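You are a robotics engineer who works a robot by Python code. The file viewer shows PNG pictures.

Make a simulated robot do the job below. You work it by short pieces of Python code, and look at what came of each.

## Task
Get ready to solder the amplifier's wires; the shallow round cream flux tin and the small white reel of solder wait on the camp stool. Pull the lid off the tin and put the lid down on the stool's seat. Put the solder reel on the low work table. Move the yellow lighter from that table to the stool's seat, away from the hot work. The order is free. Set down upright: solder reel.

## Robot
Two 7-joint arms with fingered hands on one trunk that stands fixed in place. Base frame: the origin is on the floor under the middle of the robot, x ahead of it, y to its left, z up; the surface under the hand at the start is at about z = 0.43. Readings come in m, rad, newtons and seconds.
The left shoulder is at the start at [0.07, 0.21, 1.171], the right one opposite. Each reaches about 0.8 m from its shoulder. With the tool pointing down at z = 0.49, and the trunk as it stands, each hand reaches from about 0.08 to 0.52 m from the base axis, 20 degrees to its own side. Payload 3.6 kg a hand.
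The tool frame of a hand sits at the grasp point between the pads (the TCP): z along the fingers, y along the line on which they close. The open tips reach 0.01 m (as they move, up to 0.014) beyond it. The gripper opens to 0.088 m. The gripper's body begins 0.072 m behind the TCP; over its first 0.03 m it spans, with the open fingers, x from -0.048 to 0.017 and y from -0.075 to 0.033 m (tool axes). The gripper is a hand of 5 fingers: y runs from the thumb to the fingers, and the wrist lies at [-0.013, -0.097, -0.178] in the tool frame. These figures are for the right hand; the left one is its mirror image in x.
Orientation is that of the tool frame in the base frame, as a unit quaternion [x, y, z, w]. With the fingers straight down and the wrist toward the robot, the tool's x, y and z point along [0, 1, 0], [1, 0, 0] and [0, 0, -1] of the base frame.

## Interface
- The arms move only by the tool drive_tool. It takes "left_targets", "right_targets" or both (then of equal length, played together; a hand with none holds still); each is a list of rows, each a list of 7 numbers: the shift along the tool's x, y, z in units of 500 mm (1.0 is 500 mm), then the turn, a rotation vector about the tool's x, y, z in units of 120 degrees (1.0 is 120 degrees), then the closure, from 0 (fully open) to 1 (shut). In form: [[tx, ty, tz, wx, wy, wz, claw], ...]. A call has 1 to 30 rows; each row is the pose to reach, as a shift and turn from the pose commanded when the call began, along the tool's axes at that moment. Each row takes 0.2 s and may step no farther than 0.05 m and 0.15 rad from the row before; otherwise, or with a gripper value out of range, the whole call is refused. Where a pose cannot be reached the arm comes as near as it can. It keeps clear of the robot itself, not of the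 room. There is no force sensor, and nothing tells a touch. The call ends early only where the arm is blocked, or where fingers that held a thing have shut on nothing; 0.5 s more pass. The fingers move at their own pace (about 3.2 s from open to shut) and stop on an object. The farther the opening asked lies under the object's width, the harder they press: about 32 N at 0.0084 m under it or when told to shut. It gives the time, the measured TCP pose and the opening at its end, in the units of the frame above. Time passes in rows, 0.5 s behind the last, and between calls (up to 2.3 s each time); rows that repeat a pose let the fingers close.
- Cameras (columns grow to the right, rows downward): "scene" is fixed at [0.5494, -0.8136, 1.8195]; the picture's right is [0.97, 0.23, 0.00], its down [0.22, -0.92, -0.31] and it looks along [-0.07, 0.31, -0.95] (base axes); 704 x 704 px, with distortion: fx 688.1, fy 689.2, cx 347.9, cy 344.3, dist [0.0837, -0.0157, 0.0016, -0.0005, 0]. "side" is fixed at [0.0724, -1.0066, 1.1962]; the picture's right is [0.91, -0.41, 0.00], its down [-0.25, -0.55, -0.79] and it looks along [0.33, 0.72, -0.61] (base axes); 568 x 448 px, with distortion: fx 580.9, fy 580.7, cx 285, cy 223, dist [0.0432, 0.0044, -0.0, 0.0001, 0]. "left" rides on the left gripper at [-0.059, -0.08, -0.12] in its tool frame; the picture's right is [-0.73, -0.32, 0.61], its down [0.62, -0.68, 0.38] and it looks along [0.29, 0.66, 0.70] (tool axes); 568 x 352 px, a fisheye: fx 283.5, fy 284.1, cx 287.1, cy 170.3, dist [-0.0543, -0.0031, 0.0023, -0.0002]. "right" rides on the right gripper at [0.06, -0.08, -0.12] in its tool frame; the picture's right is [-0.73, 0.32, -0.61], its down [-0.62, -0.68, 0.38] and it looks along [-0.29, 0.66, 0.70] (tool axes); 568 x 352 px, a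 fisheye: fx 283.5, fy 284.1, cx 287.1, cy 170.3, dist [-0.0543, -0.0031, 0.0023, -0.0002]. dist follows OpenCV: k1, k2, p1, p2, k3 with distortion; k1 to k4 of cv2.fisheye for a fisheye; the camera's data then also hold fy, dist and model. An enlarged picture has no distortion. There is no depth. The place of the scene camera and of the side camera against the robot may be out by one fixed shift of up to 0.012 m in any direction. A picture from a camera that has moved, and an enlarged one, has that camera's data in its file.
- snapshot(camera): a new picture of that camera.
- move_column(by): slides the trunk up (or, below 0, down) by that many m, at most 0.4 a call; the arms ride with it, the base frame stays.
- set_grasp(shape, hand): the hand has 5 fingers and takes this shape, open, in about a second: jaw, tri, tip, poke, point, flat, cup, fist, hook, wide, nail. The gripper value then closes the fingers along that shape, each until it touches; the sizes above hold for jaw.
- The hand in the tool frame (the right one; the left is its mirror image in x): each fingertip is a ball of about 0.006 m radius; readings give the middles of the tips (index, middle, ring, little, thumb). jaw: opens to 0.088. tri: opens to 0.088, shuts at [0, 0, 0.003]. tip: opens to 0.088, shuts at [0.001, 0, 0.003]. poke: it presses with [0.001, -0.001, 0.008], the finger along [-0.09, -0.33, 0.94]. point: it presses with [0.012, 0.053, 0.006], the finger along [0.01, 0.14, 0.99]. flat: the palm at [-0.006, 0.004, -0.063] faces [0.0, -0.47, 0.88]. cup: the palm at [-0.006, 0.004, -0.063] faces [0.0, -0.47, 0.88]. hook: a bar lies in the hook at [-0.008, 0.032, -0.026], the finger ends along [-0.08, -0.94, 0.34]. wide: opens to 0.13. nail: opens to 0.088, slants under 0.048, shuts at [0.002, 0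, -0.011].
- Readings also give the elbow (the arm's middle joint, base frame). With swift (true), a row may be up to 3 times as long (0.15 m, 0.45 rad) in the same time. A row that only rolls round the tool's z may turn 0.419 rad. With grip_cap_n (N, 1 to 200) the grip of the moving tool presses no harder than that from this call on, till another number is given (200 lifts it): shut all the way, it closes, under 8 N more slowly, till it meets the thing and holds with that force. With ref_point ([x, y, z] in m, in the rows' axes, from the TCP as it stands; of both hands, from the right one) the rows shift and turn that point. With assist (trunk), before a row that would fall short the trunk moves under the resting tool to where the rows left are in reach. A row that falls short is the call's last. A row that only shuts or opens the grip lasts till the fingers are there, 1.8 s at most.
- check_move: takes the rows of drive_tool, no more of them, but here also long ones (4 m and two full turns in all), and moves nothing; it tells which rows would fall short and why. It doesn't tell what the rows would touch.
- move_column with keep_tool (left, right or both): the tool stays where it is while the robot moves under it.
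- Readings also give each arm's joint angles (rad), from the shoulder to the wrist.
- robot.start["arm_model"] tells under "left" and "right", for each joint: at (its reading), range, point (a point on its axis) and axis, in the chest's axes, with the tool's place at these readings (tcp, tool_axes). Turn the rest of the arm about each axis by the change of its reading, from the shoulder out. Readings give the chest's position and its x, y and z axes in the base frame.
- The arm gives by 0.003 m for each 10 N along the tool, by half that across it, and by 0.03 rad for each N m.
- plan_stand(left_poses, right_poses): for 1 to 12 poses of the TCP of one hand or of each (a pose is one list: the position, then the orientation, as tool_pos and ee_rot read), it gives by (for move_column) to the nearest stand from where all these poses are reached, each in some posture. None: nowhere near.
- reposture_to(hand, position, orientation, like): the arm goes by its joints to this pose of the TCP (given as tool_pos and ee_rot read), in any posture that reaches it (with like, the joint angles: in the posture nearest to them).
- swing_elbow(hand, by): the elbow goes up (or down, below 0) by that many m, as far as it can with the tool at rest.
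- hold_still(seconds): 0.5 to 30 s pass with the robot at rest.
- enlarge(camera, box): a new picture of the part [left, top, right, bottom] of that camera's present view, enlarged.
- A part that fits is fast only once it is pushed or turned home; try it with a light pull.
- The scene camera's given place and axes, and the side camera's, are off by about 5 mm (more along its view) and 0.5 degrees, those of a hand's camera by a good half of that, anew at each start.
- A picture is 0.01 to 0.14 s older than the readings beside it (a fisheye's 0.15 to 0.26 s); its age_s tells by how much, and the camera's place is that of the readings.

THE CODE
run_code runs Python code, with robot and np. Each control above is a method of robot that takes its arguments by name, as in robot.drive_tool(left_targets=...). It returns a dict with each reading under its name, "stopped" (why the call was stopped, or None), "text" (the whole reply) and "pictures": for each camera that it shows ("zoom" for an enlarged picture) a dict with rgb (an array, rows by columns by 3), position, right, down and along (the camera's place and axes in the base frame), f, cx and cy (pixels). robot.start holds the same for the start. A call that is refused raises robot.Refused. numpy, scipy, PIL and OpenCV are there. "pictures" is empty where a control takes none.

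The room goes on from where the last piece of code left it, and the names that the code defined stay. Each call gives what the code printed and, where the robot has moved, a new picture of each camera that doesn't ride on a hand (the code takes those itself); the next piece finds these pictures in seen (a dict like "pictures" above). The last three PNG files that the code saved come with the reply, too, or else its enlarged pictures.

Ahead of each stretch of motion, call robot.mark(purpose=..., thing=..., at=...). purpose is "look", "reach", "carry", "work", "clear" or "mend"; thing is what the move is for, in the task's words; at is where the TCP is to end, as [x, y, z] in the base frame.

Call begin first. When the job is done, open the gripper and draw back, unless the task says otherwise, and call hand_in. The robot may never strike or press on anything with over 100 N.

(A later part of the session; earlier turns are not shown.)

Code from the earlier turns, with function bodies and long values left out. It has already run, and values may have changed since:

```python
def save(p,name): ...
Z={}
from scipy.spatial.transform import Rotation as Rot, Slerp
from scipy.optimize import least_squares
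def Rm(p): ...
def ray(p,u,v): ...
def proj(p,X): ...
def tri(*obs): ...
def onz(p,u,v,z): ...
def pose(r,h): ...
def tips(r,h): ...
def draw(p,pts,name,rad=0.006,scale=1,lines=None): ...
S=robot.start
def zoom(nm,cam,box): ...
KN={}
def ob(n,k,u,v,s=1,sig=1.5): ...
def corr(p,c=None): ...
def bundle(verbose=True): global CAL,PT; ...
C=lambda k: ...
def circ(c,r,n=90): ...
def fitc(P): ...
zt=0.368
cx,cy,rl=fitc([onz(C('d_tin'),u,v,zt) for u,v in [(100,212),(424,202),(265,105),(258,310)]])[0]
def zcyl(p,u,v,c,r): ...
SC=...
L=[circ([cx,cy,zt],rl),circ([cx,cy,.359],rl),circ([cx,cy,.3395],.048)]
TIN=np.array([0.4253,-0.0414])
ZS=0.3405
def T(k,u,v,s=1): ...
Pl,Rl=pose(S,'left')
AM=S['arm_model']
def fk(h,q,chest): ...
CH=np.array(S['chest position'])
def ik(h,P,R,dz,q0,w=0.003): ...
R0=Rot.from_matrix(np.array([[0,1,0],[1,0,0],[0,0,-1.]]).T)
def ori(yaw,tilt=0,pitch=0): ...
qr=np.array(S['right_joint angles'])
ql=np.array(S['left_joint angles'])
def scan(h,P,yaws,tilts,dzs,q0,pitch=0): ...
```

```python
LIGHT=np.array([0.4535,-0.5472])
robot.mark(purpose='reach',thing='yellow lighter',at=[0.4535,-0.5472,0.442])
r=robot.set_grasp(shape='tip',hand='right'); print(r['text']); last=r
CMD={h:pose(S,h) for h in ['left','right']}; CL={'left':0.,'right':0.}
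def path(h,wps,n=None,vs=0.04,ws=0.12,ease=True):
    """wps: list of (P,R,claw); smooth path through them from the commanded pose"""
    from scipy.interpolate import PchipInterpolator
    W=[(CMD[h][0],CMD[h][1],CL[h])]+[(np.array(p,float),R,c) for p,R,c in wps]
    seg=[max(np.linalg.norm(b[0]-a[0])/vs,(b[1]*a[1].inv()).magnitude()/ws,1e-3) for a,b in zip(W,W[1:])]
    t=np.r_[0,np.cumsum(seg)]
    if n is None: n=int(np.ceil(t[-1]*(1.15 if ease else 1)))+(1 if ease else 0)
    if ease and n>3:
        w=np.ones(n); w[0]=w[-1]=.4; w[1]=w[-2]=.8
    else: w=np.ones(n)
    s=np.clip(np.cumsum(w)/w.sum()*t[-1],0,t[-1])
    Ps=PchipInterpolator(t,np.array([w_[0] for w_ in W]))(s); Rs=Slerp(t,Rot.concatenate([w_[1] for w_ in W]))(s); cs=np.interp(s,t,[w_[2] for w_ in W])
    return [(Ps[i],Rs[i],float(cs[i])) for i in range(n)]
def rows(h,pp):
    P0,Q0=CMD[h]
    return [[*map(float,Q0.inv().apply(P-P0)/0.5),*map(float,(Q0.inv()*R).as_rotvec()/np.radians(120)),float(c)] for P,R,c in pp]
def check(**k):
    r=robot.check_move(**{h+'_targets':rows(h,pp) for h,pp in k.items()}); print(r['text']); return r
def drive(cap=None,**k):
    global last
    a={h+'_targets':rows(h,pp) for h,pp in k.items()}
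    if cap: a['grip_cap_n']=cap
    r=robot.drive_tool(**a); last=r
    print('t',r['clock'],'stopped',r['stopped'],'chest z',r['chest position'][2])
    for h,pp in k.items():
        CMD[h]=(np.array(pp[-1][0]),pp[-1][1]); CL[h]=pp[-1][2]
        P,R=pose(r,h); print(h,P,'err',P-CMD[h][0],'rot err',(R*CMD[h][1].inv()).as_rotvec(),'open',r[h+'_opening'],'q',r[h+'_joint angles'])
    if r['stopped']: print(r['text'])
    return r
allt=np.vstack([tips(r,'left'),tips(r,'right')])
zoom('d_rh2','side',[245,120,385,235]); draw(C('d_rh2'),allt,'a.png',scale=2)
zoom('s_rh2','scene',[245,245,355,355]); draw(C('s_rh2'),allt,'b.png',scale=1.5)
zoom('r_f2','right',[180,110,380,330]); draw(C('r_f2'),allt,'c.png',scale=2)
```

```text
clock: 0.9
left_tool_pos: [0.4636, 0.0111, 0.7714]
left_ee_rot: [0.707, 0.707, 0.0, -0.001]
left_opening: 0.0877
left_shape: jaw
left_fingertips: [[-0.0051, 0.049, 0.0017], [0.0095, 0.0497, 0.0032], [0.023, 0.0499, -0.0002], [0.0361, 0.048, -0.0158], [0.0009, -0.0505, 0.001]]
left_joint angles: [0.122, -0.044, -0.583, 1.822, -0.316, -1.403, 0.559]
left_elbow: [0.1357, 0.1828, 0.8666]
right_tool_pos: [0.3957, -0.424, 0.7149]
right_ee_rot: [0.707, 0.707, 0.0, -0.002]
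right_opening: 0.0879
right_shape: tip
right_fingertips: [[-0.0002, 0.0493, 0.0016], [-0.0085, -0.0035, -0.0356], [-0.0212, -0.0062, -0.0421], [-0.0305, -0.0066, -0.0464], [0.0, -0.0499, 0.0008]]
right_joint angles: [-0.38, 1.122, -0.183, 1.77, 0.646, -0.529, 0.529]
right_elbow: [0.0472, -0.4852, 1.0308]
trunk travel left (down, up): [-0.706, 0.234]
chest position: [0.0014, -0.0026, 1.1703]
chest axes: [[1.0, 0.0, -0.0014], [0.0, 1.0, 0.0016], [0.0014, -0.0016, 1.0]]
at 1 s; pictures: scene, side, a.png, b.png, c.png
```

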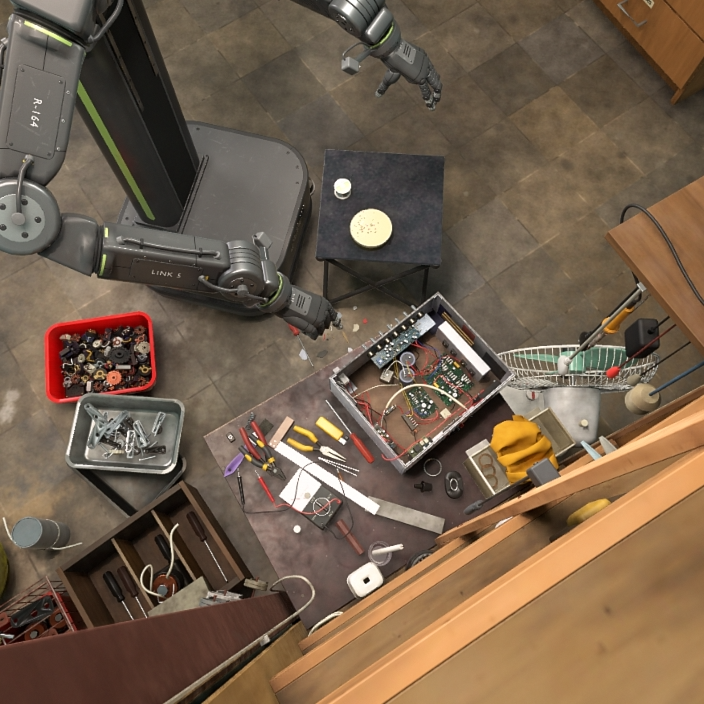

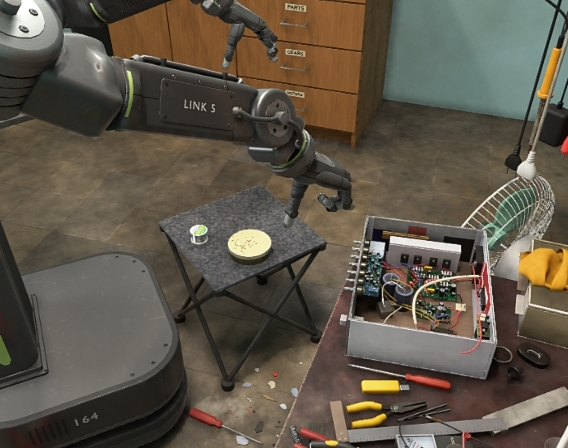

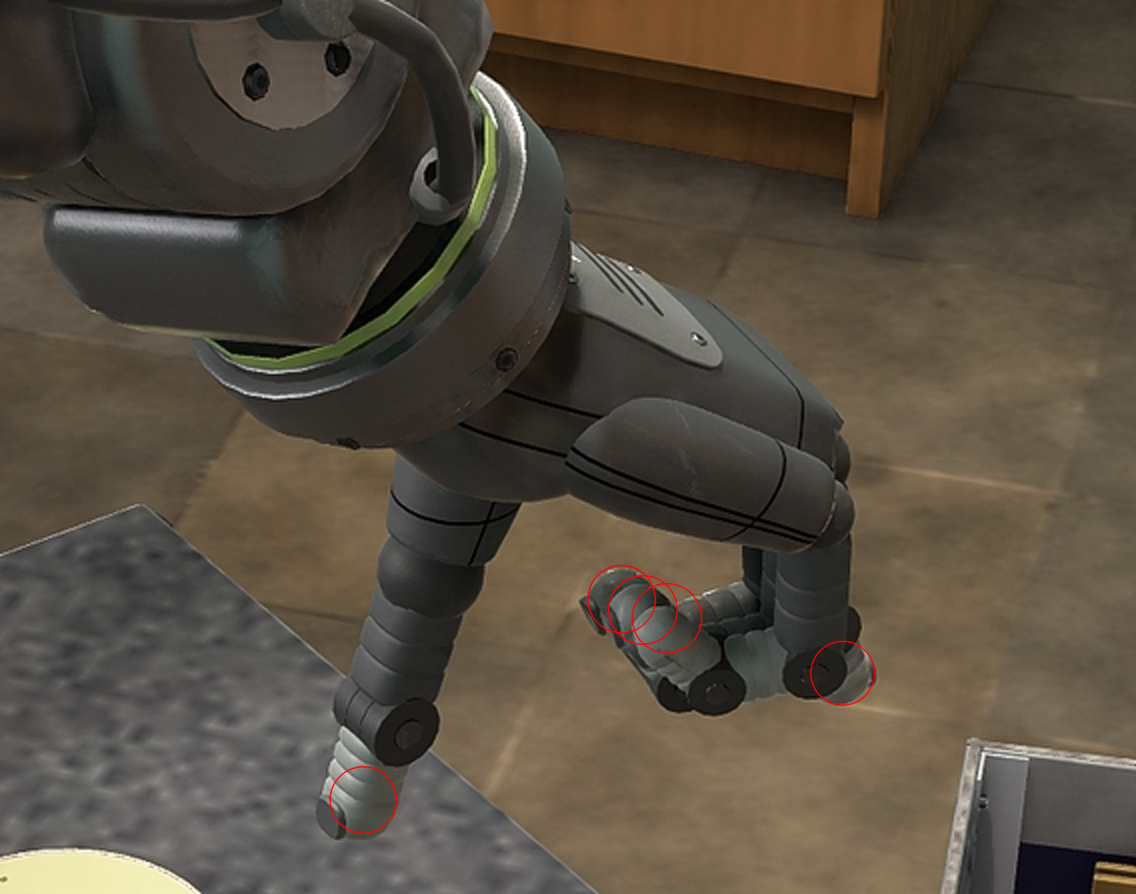

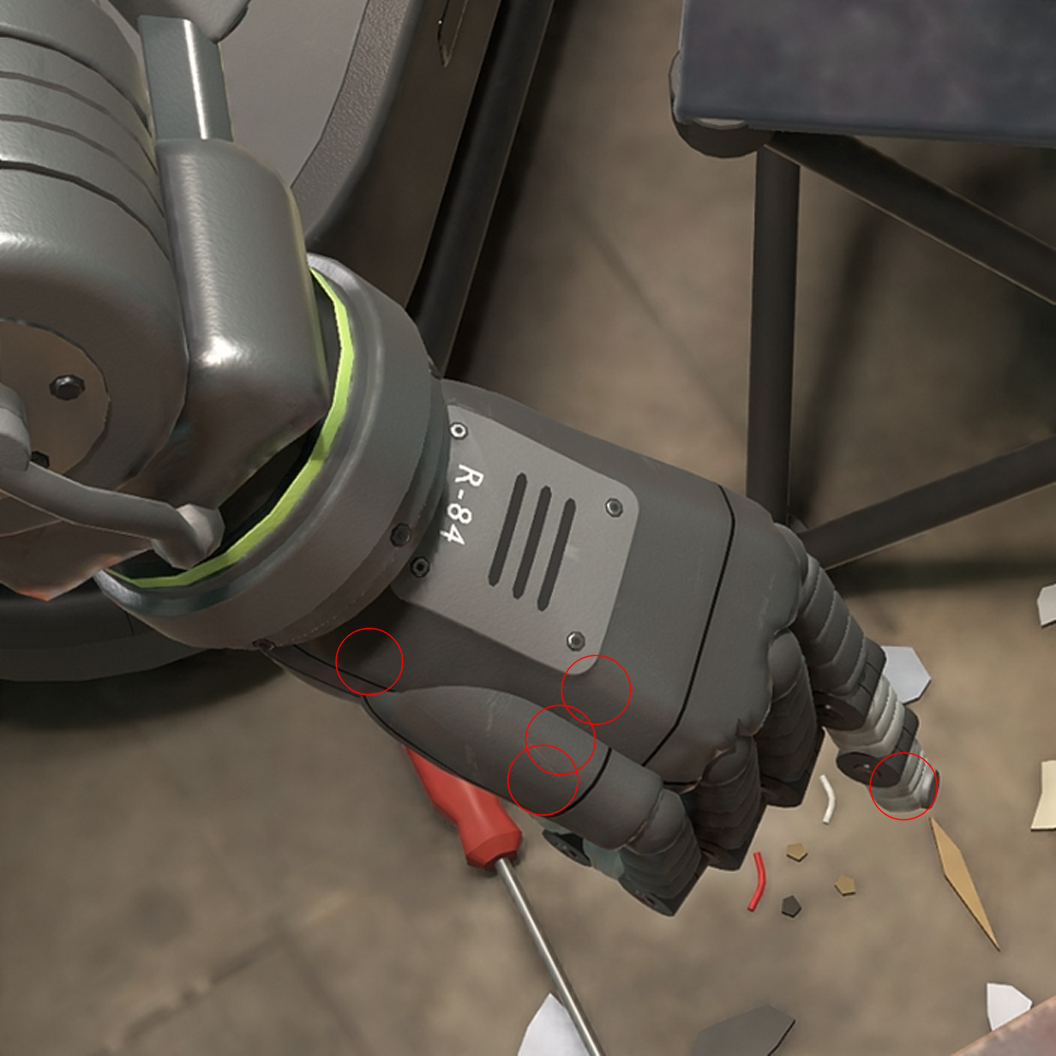

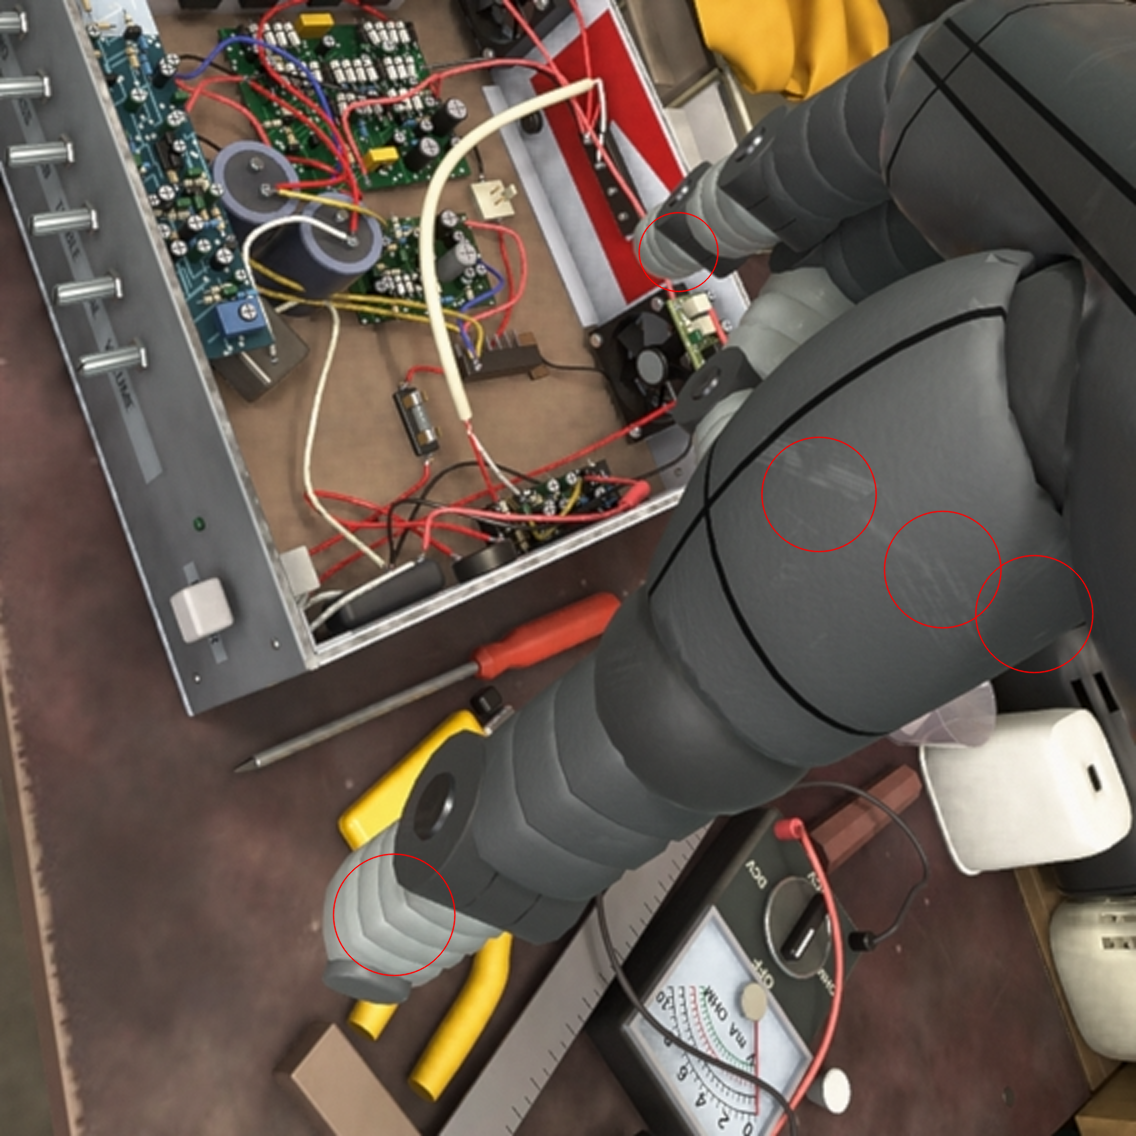

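```python
Pr,Rr=pose(last,'right')
for n,a,b in [('little DIP',(566,848),(719,694)),('little PIP',(646,898),(815,675))]:
    X,e=tri(T('s_rh2',*a,1.5),T('d_rh2',*b,2)); print(n,Rr.inv().apply(X-Pr),e)
def ontoolx(t,x):
    o,d=ray(*t); o=Rr.inv().apply(o-Pr); d=Rr.inv().apply(d); return o+d*(x-o[0])/d[0]
print('mid DIP',ontoolx(T('r_f2',705,383,2),-.0025),'ring DIP',ontoolx(T('d_rh2',681,692,2),-.027))
RL=ori(65.2,-25)
pp=path('right',[([LIGHT[0]-.004,LIGHT[1]-.003,0.755],RL,0.64)])
print(len(pp)); c=check(right=pp)
```

```text
little DIP [-0.0382 -0.0006 -0.034 ] [0.0009, 0.0009]
little PIP [-0.0445  0.0152 -0.0373] [0.0004, 0.0004]
mid DIP [-0.0025  0.0162 -0.0158] ring DIP [-0.027  -0.0008 -0.0265]
13
every row is in reach
right fingertips at the last pose, as now bent (base frame): [[0.47, -0.505, 0.754], [0.441, -0.548, 0.79], [0.447, -0.555, 0.802], [0.453, -0.559, 0.811], [0.428, -0.595, 0.755]]
at 1 s; pictures: scene, side
```

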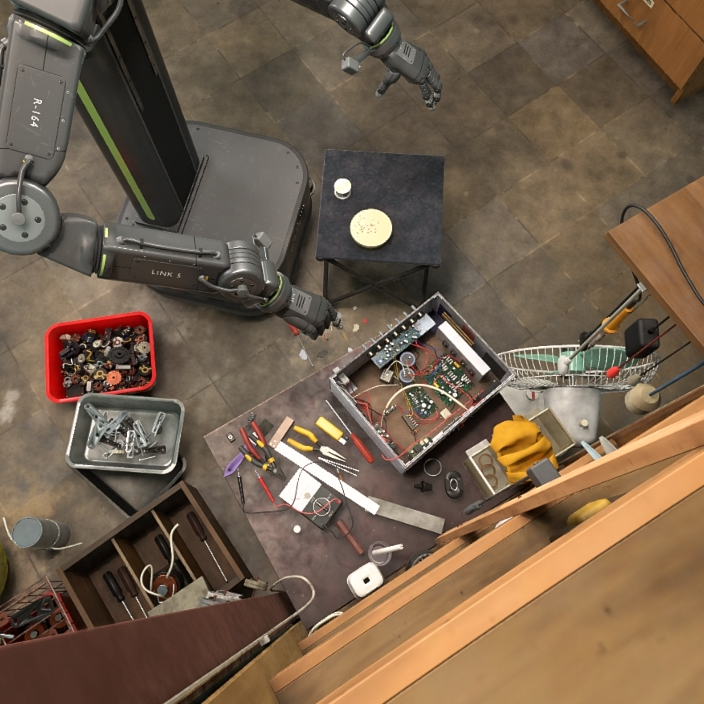

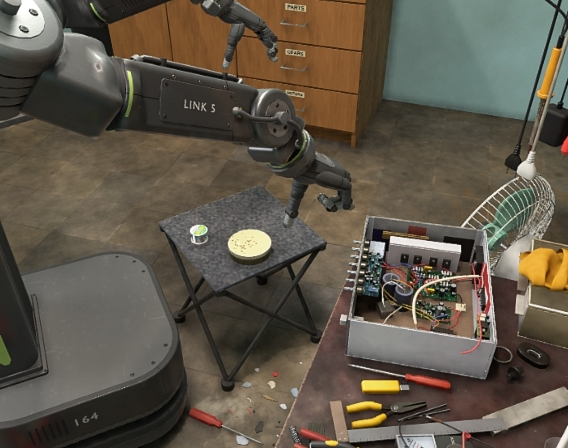

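```python
r=drive(right=pp)
print(r['right_fingertips'],r['right_elbow'])
P,R=pose(r,'right')
if r['stopped'] is None and np.linalg.norm(P-CMD['right'][0])<.004:
    r=robot.move_column(by=-0.27); last=r; print(r['text'])
    for h in CMD: CMD[h]=(CMD[h][0]+[0,0,-.27],CMD[h][1]); print(h,pose(r,h)[0]-CMD[h][0])
def look(nm,cam,X,half,name=None,scale=None,lines=None,extra=None):
    """enlarge round the point X, half = half width in m"""
    p=robot.snapshot(camera=cam)['pictures'][cam] if cam in('left','right') else dict(S['pictures'][cam])
    p['cam']=cam; q=corr(p); X=np.array(X,float); u,v=proj(q,X)[0]; w=half/np.linalg.norm(X-q['position'])*p['f']
    H,W=p['rgb'].shape[:2]; wy=w*(448/568 if cam=='side' else 1)
    zoom(nm,cam,[max(0,u-w),max(0,v-wy),min(W,u+w),min(H,v+wy)])
    if name: draw(C(nm),np.vstack([tips(last,'left'),tips(last,'right')]+([extra] if extra is not None else [])),name,scale=scale or (1.4 if cam=='scene' else 1.8),lines=lines)
X=[*LIGHT,.46]
look('d1','side',X,.09,'a.png'); look('s1','scene',X,.08,'b.png'); look('r1','right',X,.06,'c.png')
```

```text
t 4.9 stopped None chest z 1.1703
right [ 0.4486 -0.551   0.755 ] err [-0.0009 -0.0008  0.    ] rot err [-0.0035 -0.0027 -0.0014] open 0.0325 q [0.084, 1.152, -0.319, 1.063, 2.124, -0.895, -2.1]
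[[0.0003, 0.0208, 0.003], [-0.0069, -0.0033, -0.0398], [-0.0209, -0.0063, -0.047], [-0.0305, -0.0069, -0.052], [-0.0004, -0.023, 0.0019]] [0.1089, -0.485, 1.0433]
clock: 8.7
left_tool_pos: [0.4618, 0.0113, 0.5032]
left_ee_rot: [0.707, 0.707, 0.001, -0.002]
left_opening: 0.0877
left_shape: jaw
left_fingertips: [[-0.0051, 0.049, 0.0017], [0.0095, 0.0497, 0.0032], [0.023, 0.0499, -0.0002], [0.0361, 0.048, -0.0158], [0.0009, -0.0505, 0.001]]
left_joint angles: [0.122, -0.042, -0.585, 1.829, -0.316, -1.408, 0.557]
left_elbow: [0.1337, 0.1812, 0.5996]
right_tool_pos: [0.4486, -0.5509, 0.4859]
right_ee_rot: [0.21, 0.953, -0.048, 0.213]
right_opening: 0.0325
right_shape: tip
right_fingertips: [[0.0003, 0.0208, 0.003], [-0.0069, -0.0033, -0.0398], [-0.0209, -0.0063, -0.047], [-0.0305, -0.0069, -0.052], [-0.0004, -0.023, 0.0019]]
right_joint angles: [0.093, 1.162, -0.34, 1.065, 2.142, -0.888, -2.103]
right_elbow: [0.109, -0.4878, 0.7742]
trunk travel left (down, up): [-0.436, 0.504]
chest position: [0.0019, -0.0012, 0.8997]
chest axes: [[1.0, 0.0, -0.0017], [0.0, 1.0, 0.002], [0.0017, -0.002, 1.0]]
left [-0.0017  0.0001  0.0015]
right [-0.0009 -0.0007  0.0009]
at 9 s; pictures: scene, side, a.png, b.png, c.png
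```

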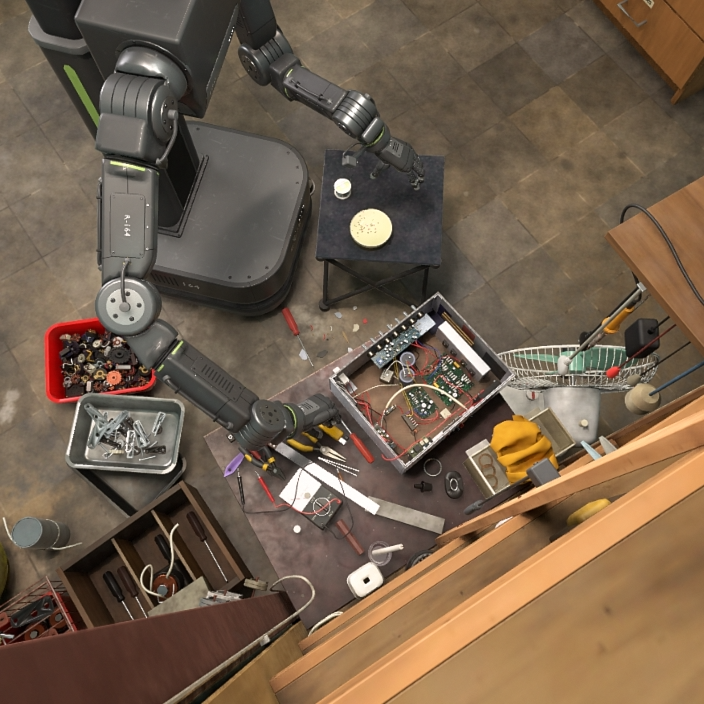

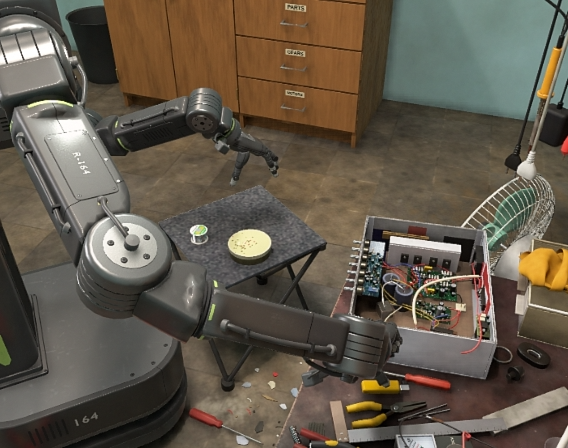

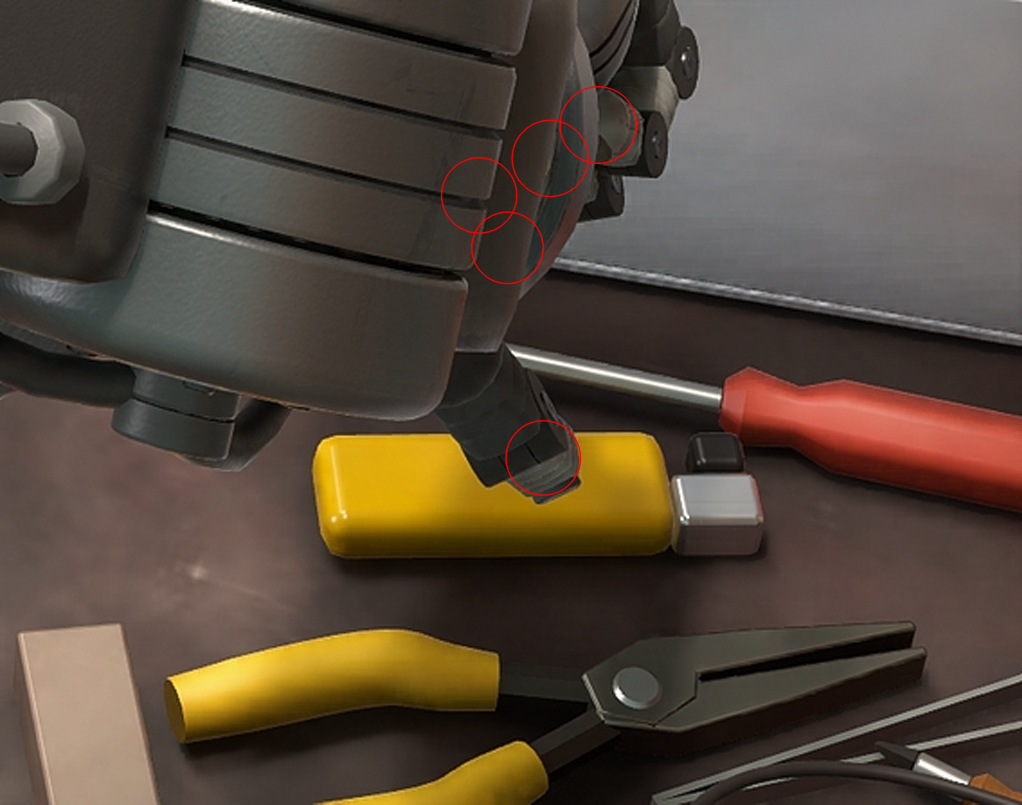

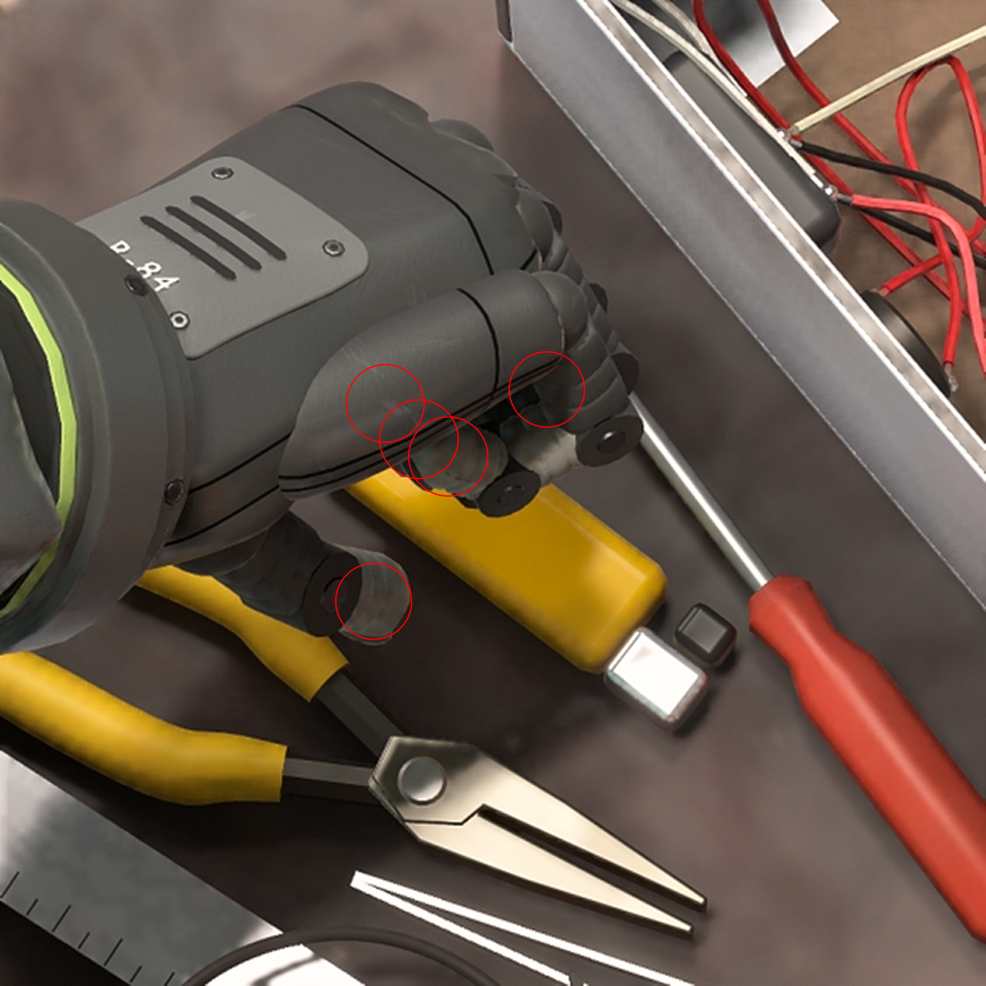

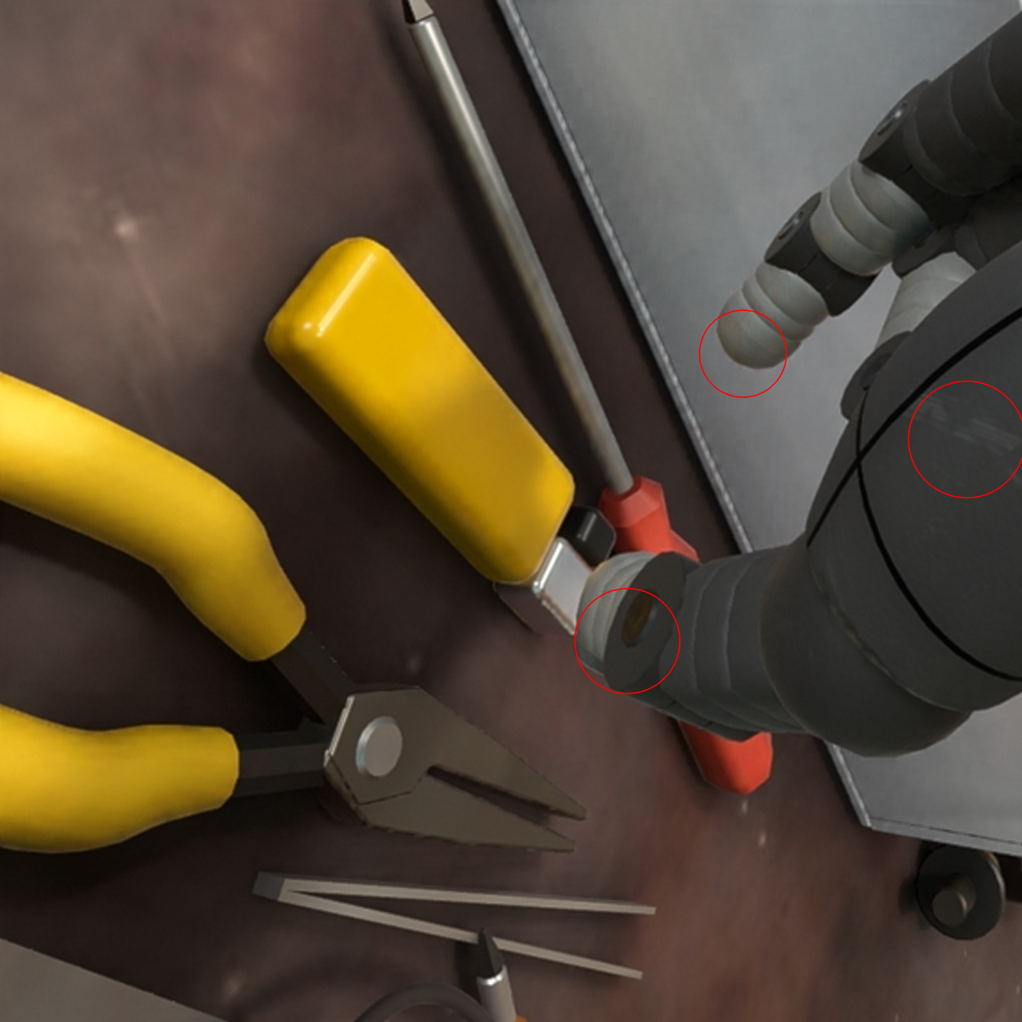

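```python
ob('speck','r1',124,228,1.8,1.5); ob('speck','d1',197,573,1.8,1.5); ob('speck','s_light',132,224,1,1.5)
ob('piv','r1',379,746,1.8,1.5); ob('tw1','r1',654,910,1.8,2); ob('lblack','r1',596,531,1.8,4)
KN['Rt1']=tips(last,'right')[4]; ob('Rt1','d1',541,461,1.8,3); ob('Rt1','s1',372,606,1.4,3)
KN['Ri1']=tips(last,'right')[0]; ob('Ri1','r1',754,331,1.8,5)
bundle()
a=np.radians(-24.8); e1=np.array([np.cos(a),np.sin(a),0]); e2=np.array([-np.sin(a),np.cos(a),0])
def rect(c,z,l,w): return [np.array([*c,z])+i*l*e1+j*w*e2 for i,j in [(1,1),(1,-1),(-1,-1),(-1,1),(1,1)]]
zt_=PT['speck'][2]
L=[rect((.452,-.5465),zt_+h,.029,.011) for h in (0,.010)]
draw(C('r1'),tips(last,'right'),'a.png',scale=1.8,lines=L); draw(C('d1'),tips(last,'right'),'b.png',scale=1.8,lines=L)
look('l1','left',[*TIN,.36],.07,'c.png',lines=[circ([*TIN,.368],.0496),circ([*TIN,ZS],.048)])
```

```text
[ 0.0037 -0.0033  0.0067] 
 [[ 0.0019  0.0015  0.0009 -0.007   0.0005  0.0031]
 [-0.001  -0.0014 -0.0064 -0.003  -0.0008 -0.0038]
 [ 0.0007  0.0022  0.0018  0.0035  0.0002 -0.0007]
 [ 0.0023  0.0022 -0.0002 -0.0017  0.0038 -0.0025]]
fltip [ 0.3359 -0.308   0.0046]
knob [ 0.4436 -0.6869  0.4625]
lblack [ 0.4895 -0.5552  0.4397]
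lmetal [ 0.4835 -0.5642  0.4405]
olive [ 0.422  -0.0017  0.3684]
olive2 [ 0.3969 -0.0622  0.3681]
olive3 [ 0.438  -0.0252  0.3683]
pink [ 0.4355 -0.0419  0.3684]
pinkrim [ 0.3971 -0.0044  0.3684]
piv [ 0.4509 -0.5894  0.4386]
reel [0.3324 0.0517 0.3692]
speck [ 0.4002 -0.5338  0.4289]
sq1 [ 0.3619 -0.5417  0.4452]
sq2 [ 0.3778 -0.548   0.4455]
stip [ 0.4252 -0.4856  0.4362]
trim [ 0.5225 -0.3993  0.4964]
tw1 [ 0.5289 -0.6136  0.4341]
wcap [ 0.4386 -0.7504  0.4448]
wire [0.3538 0.0704 0.3988]
rms 0.5153425607049944
big ('Rt', 'r_f') [ 0.791  -2.1892]
at 9 s; pictures: a.png, b.png, c.png
```

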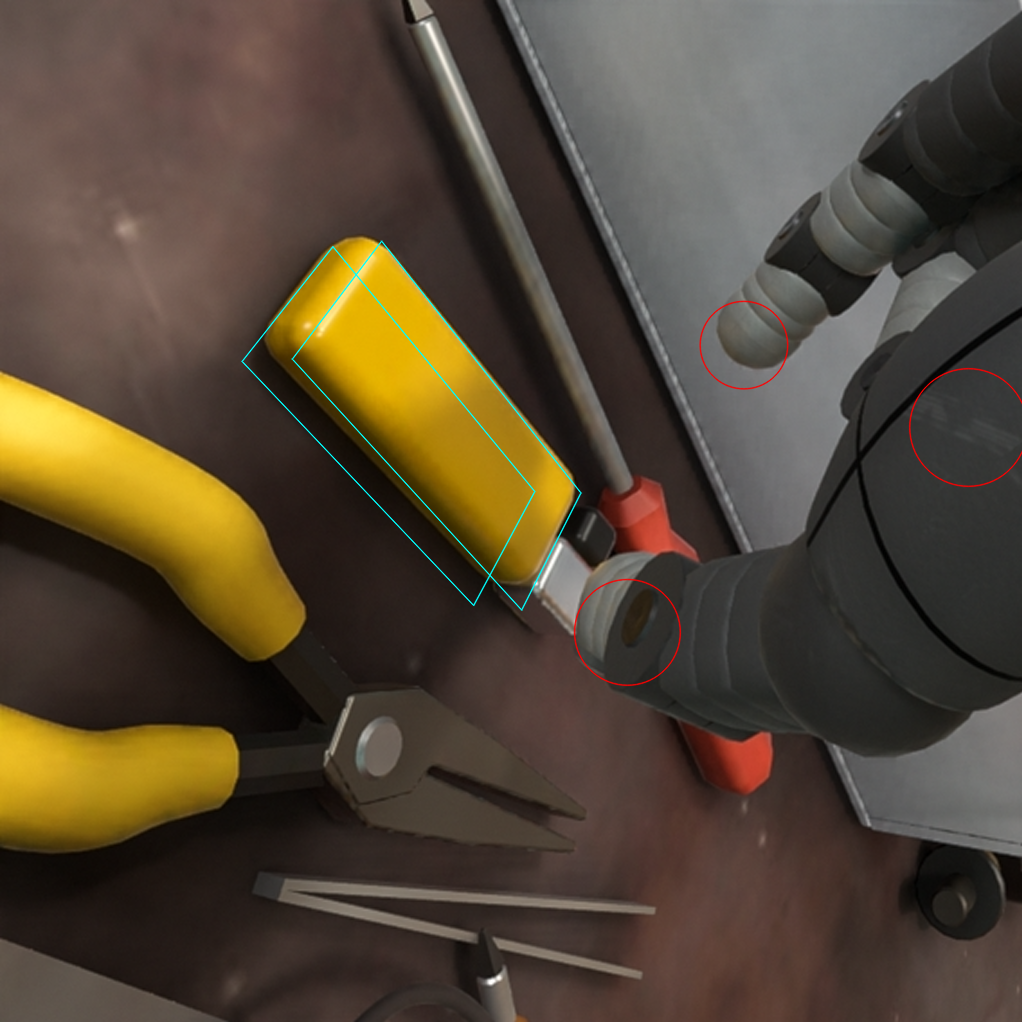

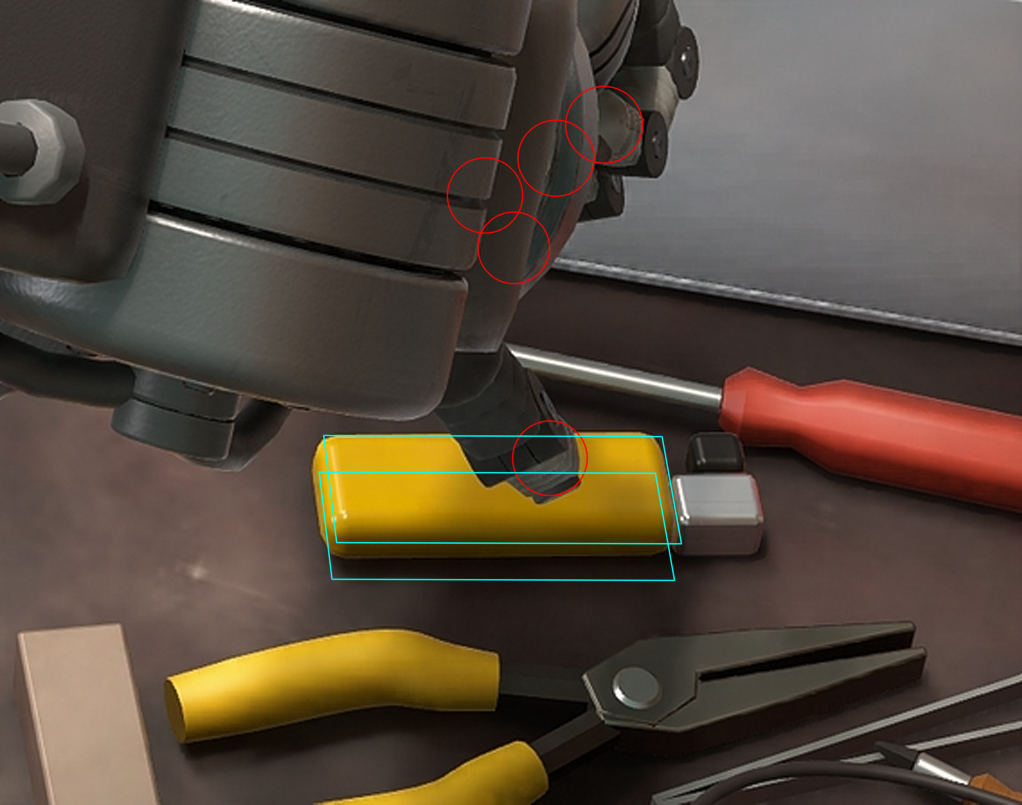

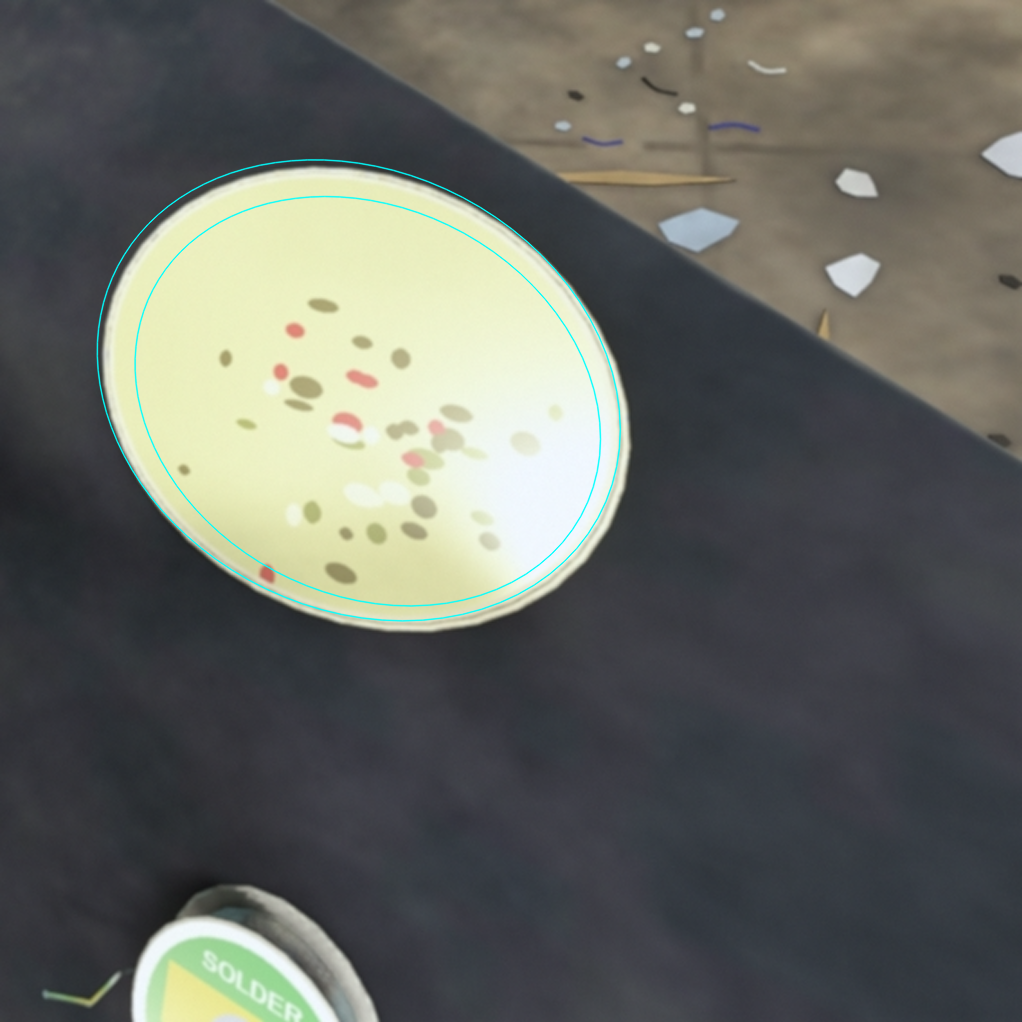

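```python
for uv in [(246,207),(200,262),(371,400),(420,341)]: print(onz(C('s_light'),*uv,.437))
G=np.array([.4540,-.5465,.4375])-RL.apply([0,-.001,.0025]); print(G)
robot.mark(purpose='reach',thing='yellow lighter',at=G.tolist())
pp=path('right',[(G+[0,0,.018],RL,.64),(G,RL,.64)],n=6)
r=drive(right=pp); print(tips(r,'right')[[0,4]])
X=[*LIGHT,.44]
look('d2','side',X,.06,'a.png'); look('s2','scene',X,.06,'b.png'); look('r2','right',X,.04,'c.png')
```

```text
[ 0.4291 -0.5242  0.437 ]
[ 0.421  -0.5412  0.437 ]
[ 0.4732 -0.5661  0.437 ]
[ 0.4819 -0.548   0.437 ]
[ 0.4535 -0.5451  0.4398]
t 10.5 stopped None chest z 0.8999
right [ 0.4528 -0.5452  0.4397] err [-0.0007 -0.0001 -0.0001] rot err [-0.0035 -0.0027 -0.0014] open 0.0325 q [0.202, 1.019, -0.372, 0.876, 2.073, -0.927, -2.21]
[[ 0.4625 -0.5268  0.4368]
 [ 0.4442 -0.5666  0.4382]]
at 10 s; pictures: scene, side, a.png, b.png, c.png
```

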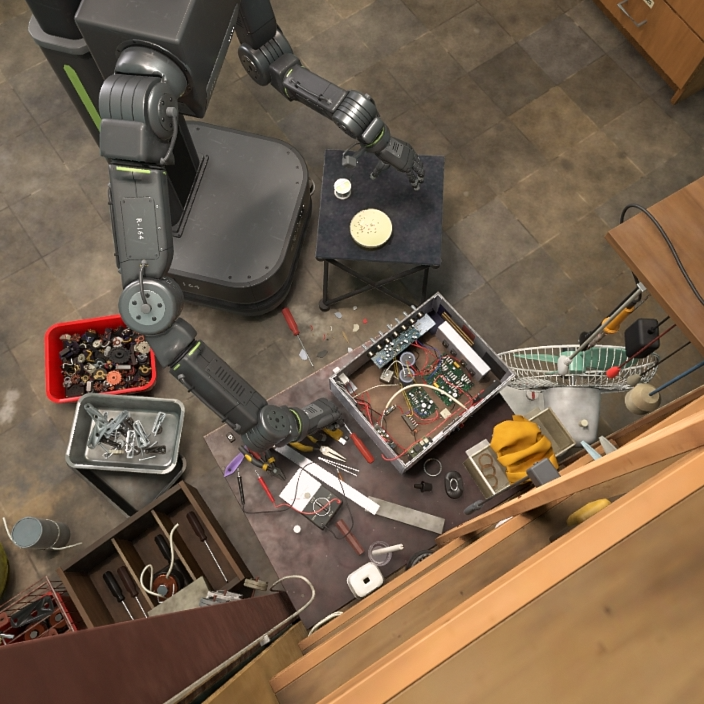

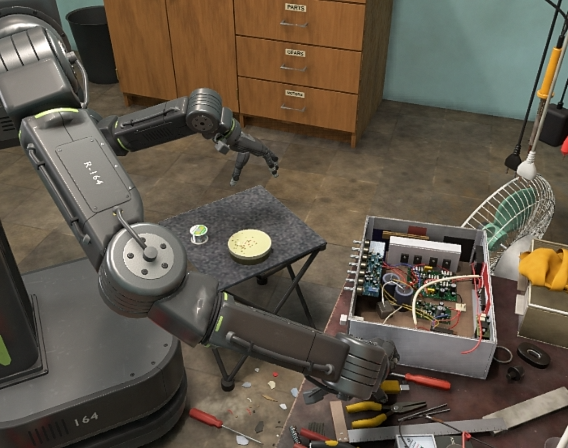

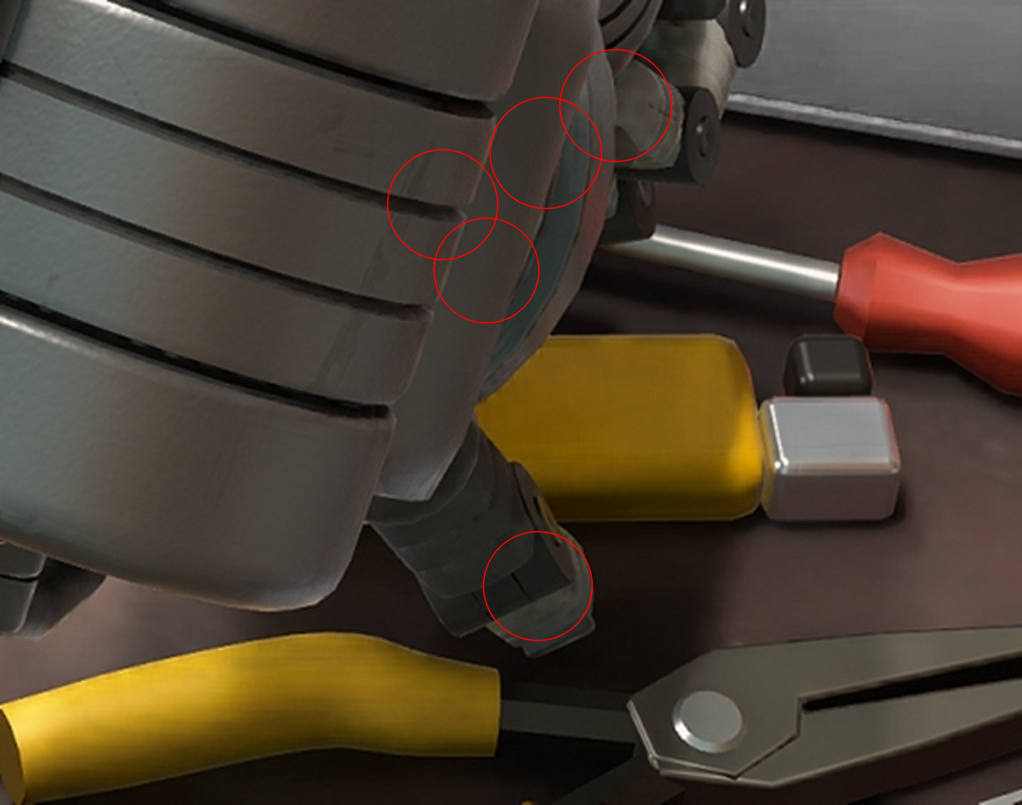

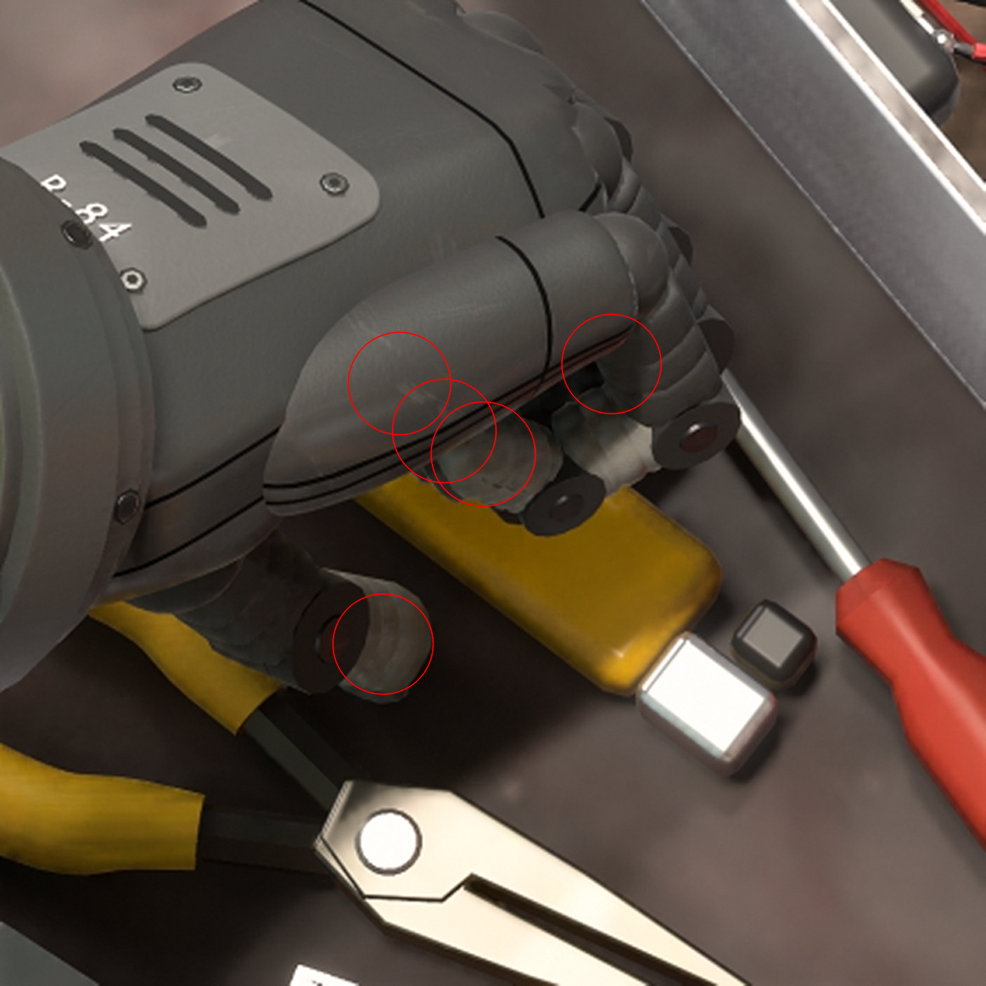

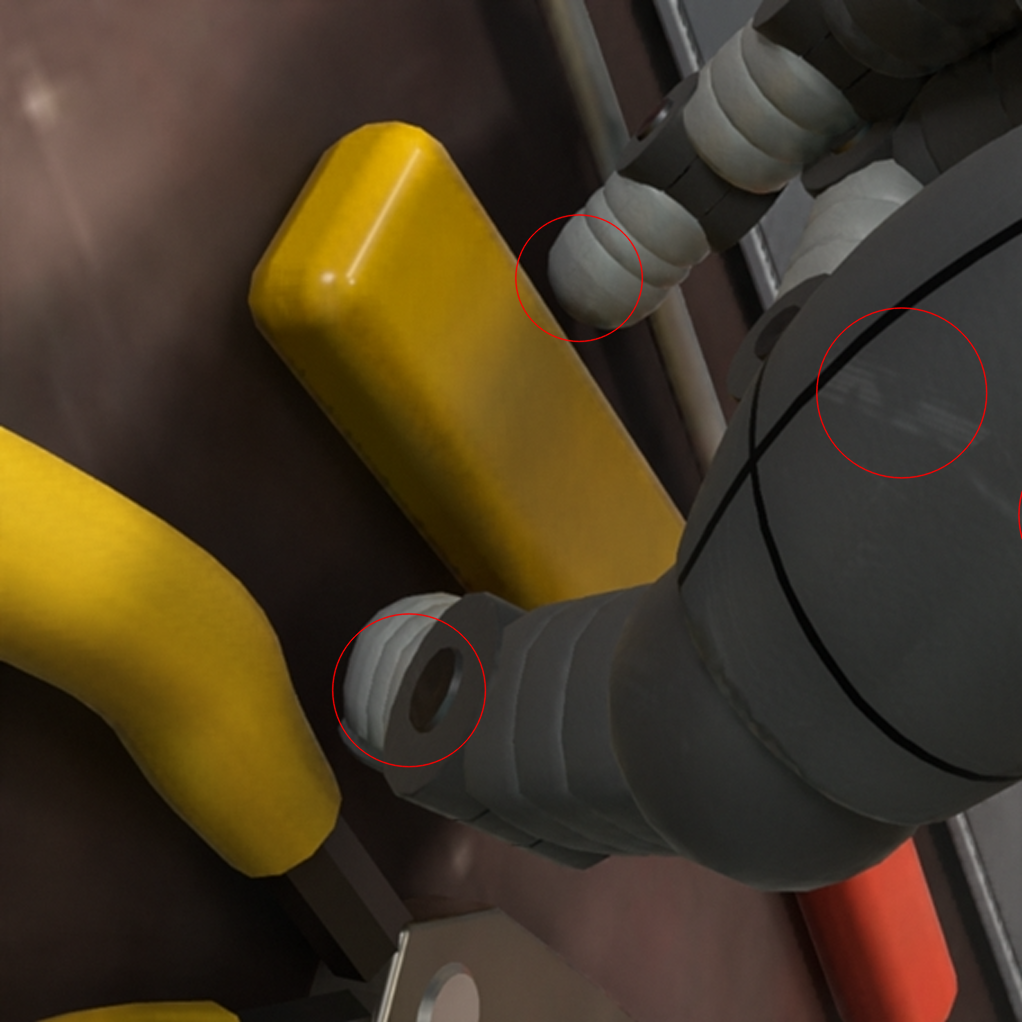

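```python
r=drive(cap=8,right=[(G,RL,1.0)]); print(r['right_fingertips'])
if 0.015<r['right_opening']<0.026:
    robot.mark(purpose='carry',thing='yellow lighter',at=[0.54,0.0,0.351])
    pp=path('right',[(G+[-.002,-.002,.03],RL,1),(G+[-.02,0,.125],RL,1)],n=8)
    r=drive(right=pp)
X=pose(last,'right')[0]
look('d3','side',X,.08,'a.png'); look('s3','scene',[*LIGHT,.47],.12,'b.png'); look('r3','right',X,.05,'c.png')
```

```text
t 12.1 stopped None chest z 0.8999
right [ 0.4525 -0.5452  0.44  ] err [-0.001  -0.0001  0.0002] rot err [-0.0035 -0.0027 -0.0014] open 0.0157 q [0.201, 1.019, -0.372, 0.878, 2.075, -0.925, -2.21]
[[-0.0001, 0.0152, 0.0038], [-0.0071, -0.0036, -0.0433], [-0.0209, -0.0055, -0.0498], [-0.03, -0.0064, -0.0544], [0.0004, -0.0136, 0.0031]]
t 14.5 stopped None chest z 0.8999
right [ 0.433  -0.5437  0.5641] err [-0.0005  0.0014 -0.0007] rot err [-0.0016 -0.0031 -0.001 ] open 0.0195 q [-0.428, 1.489, -0.037, 1.363, 2.463, -0.745, -2.073]
at 14 s; pictures: scene, side, a.png, b.png, c.png
```

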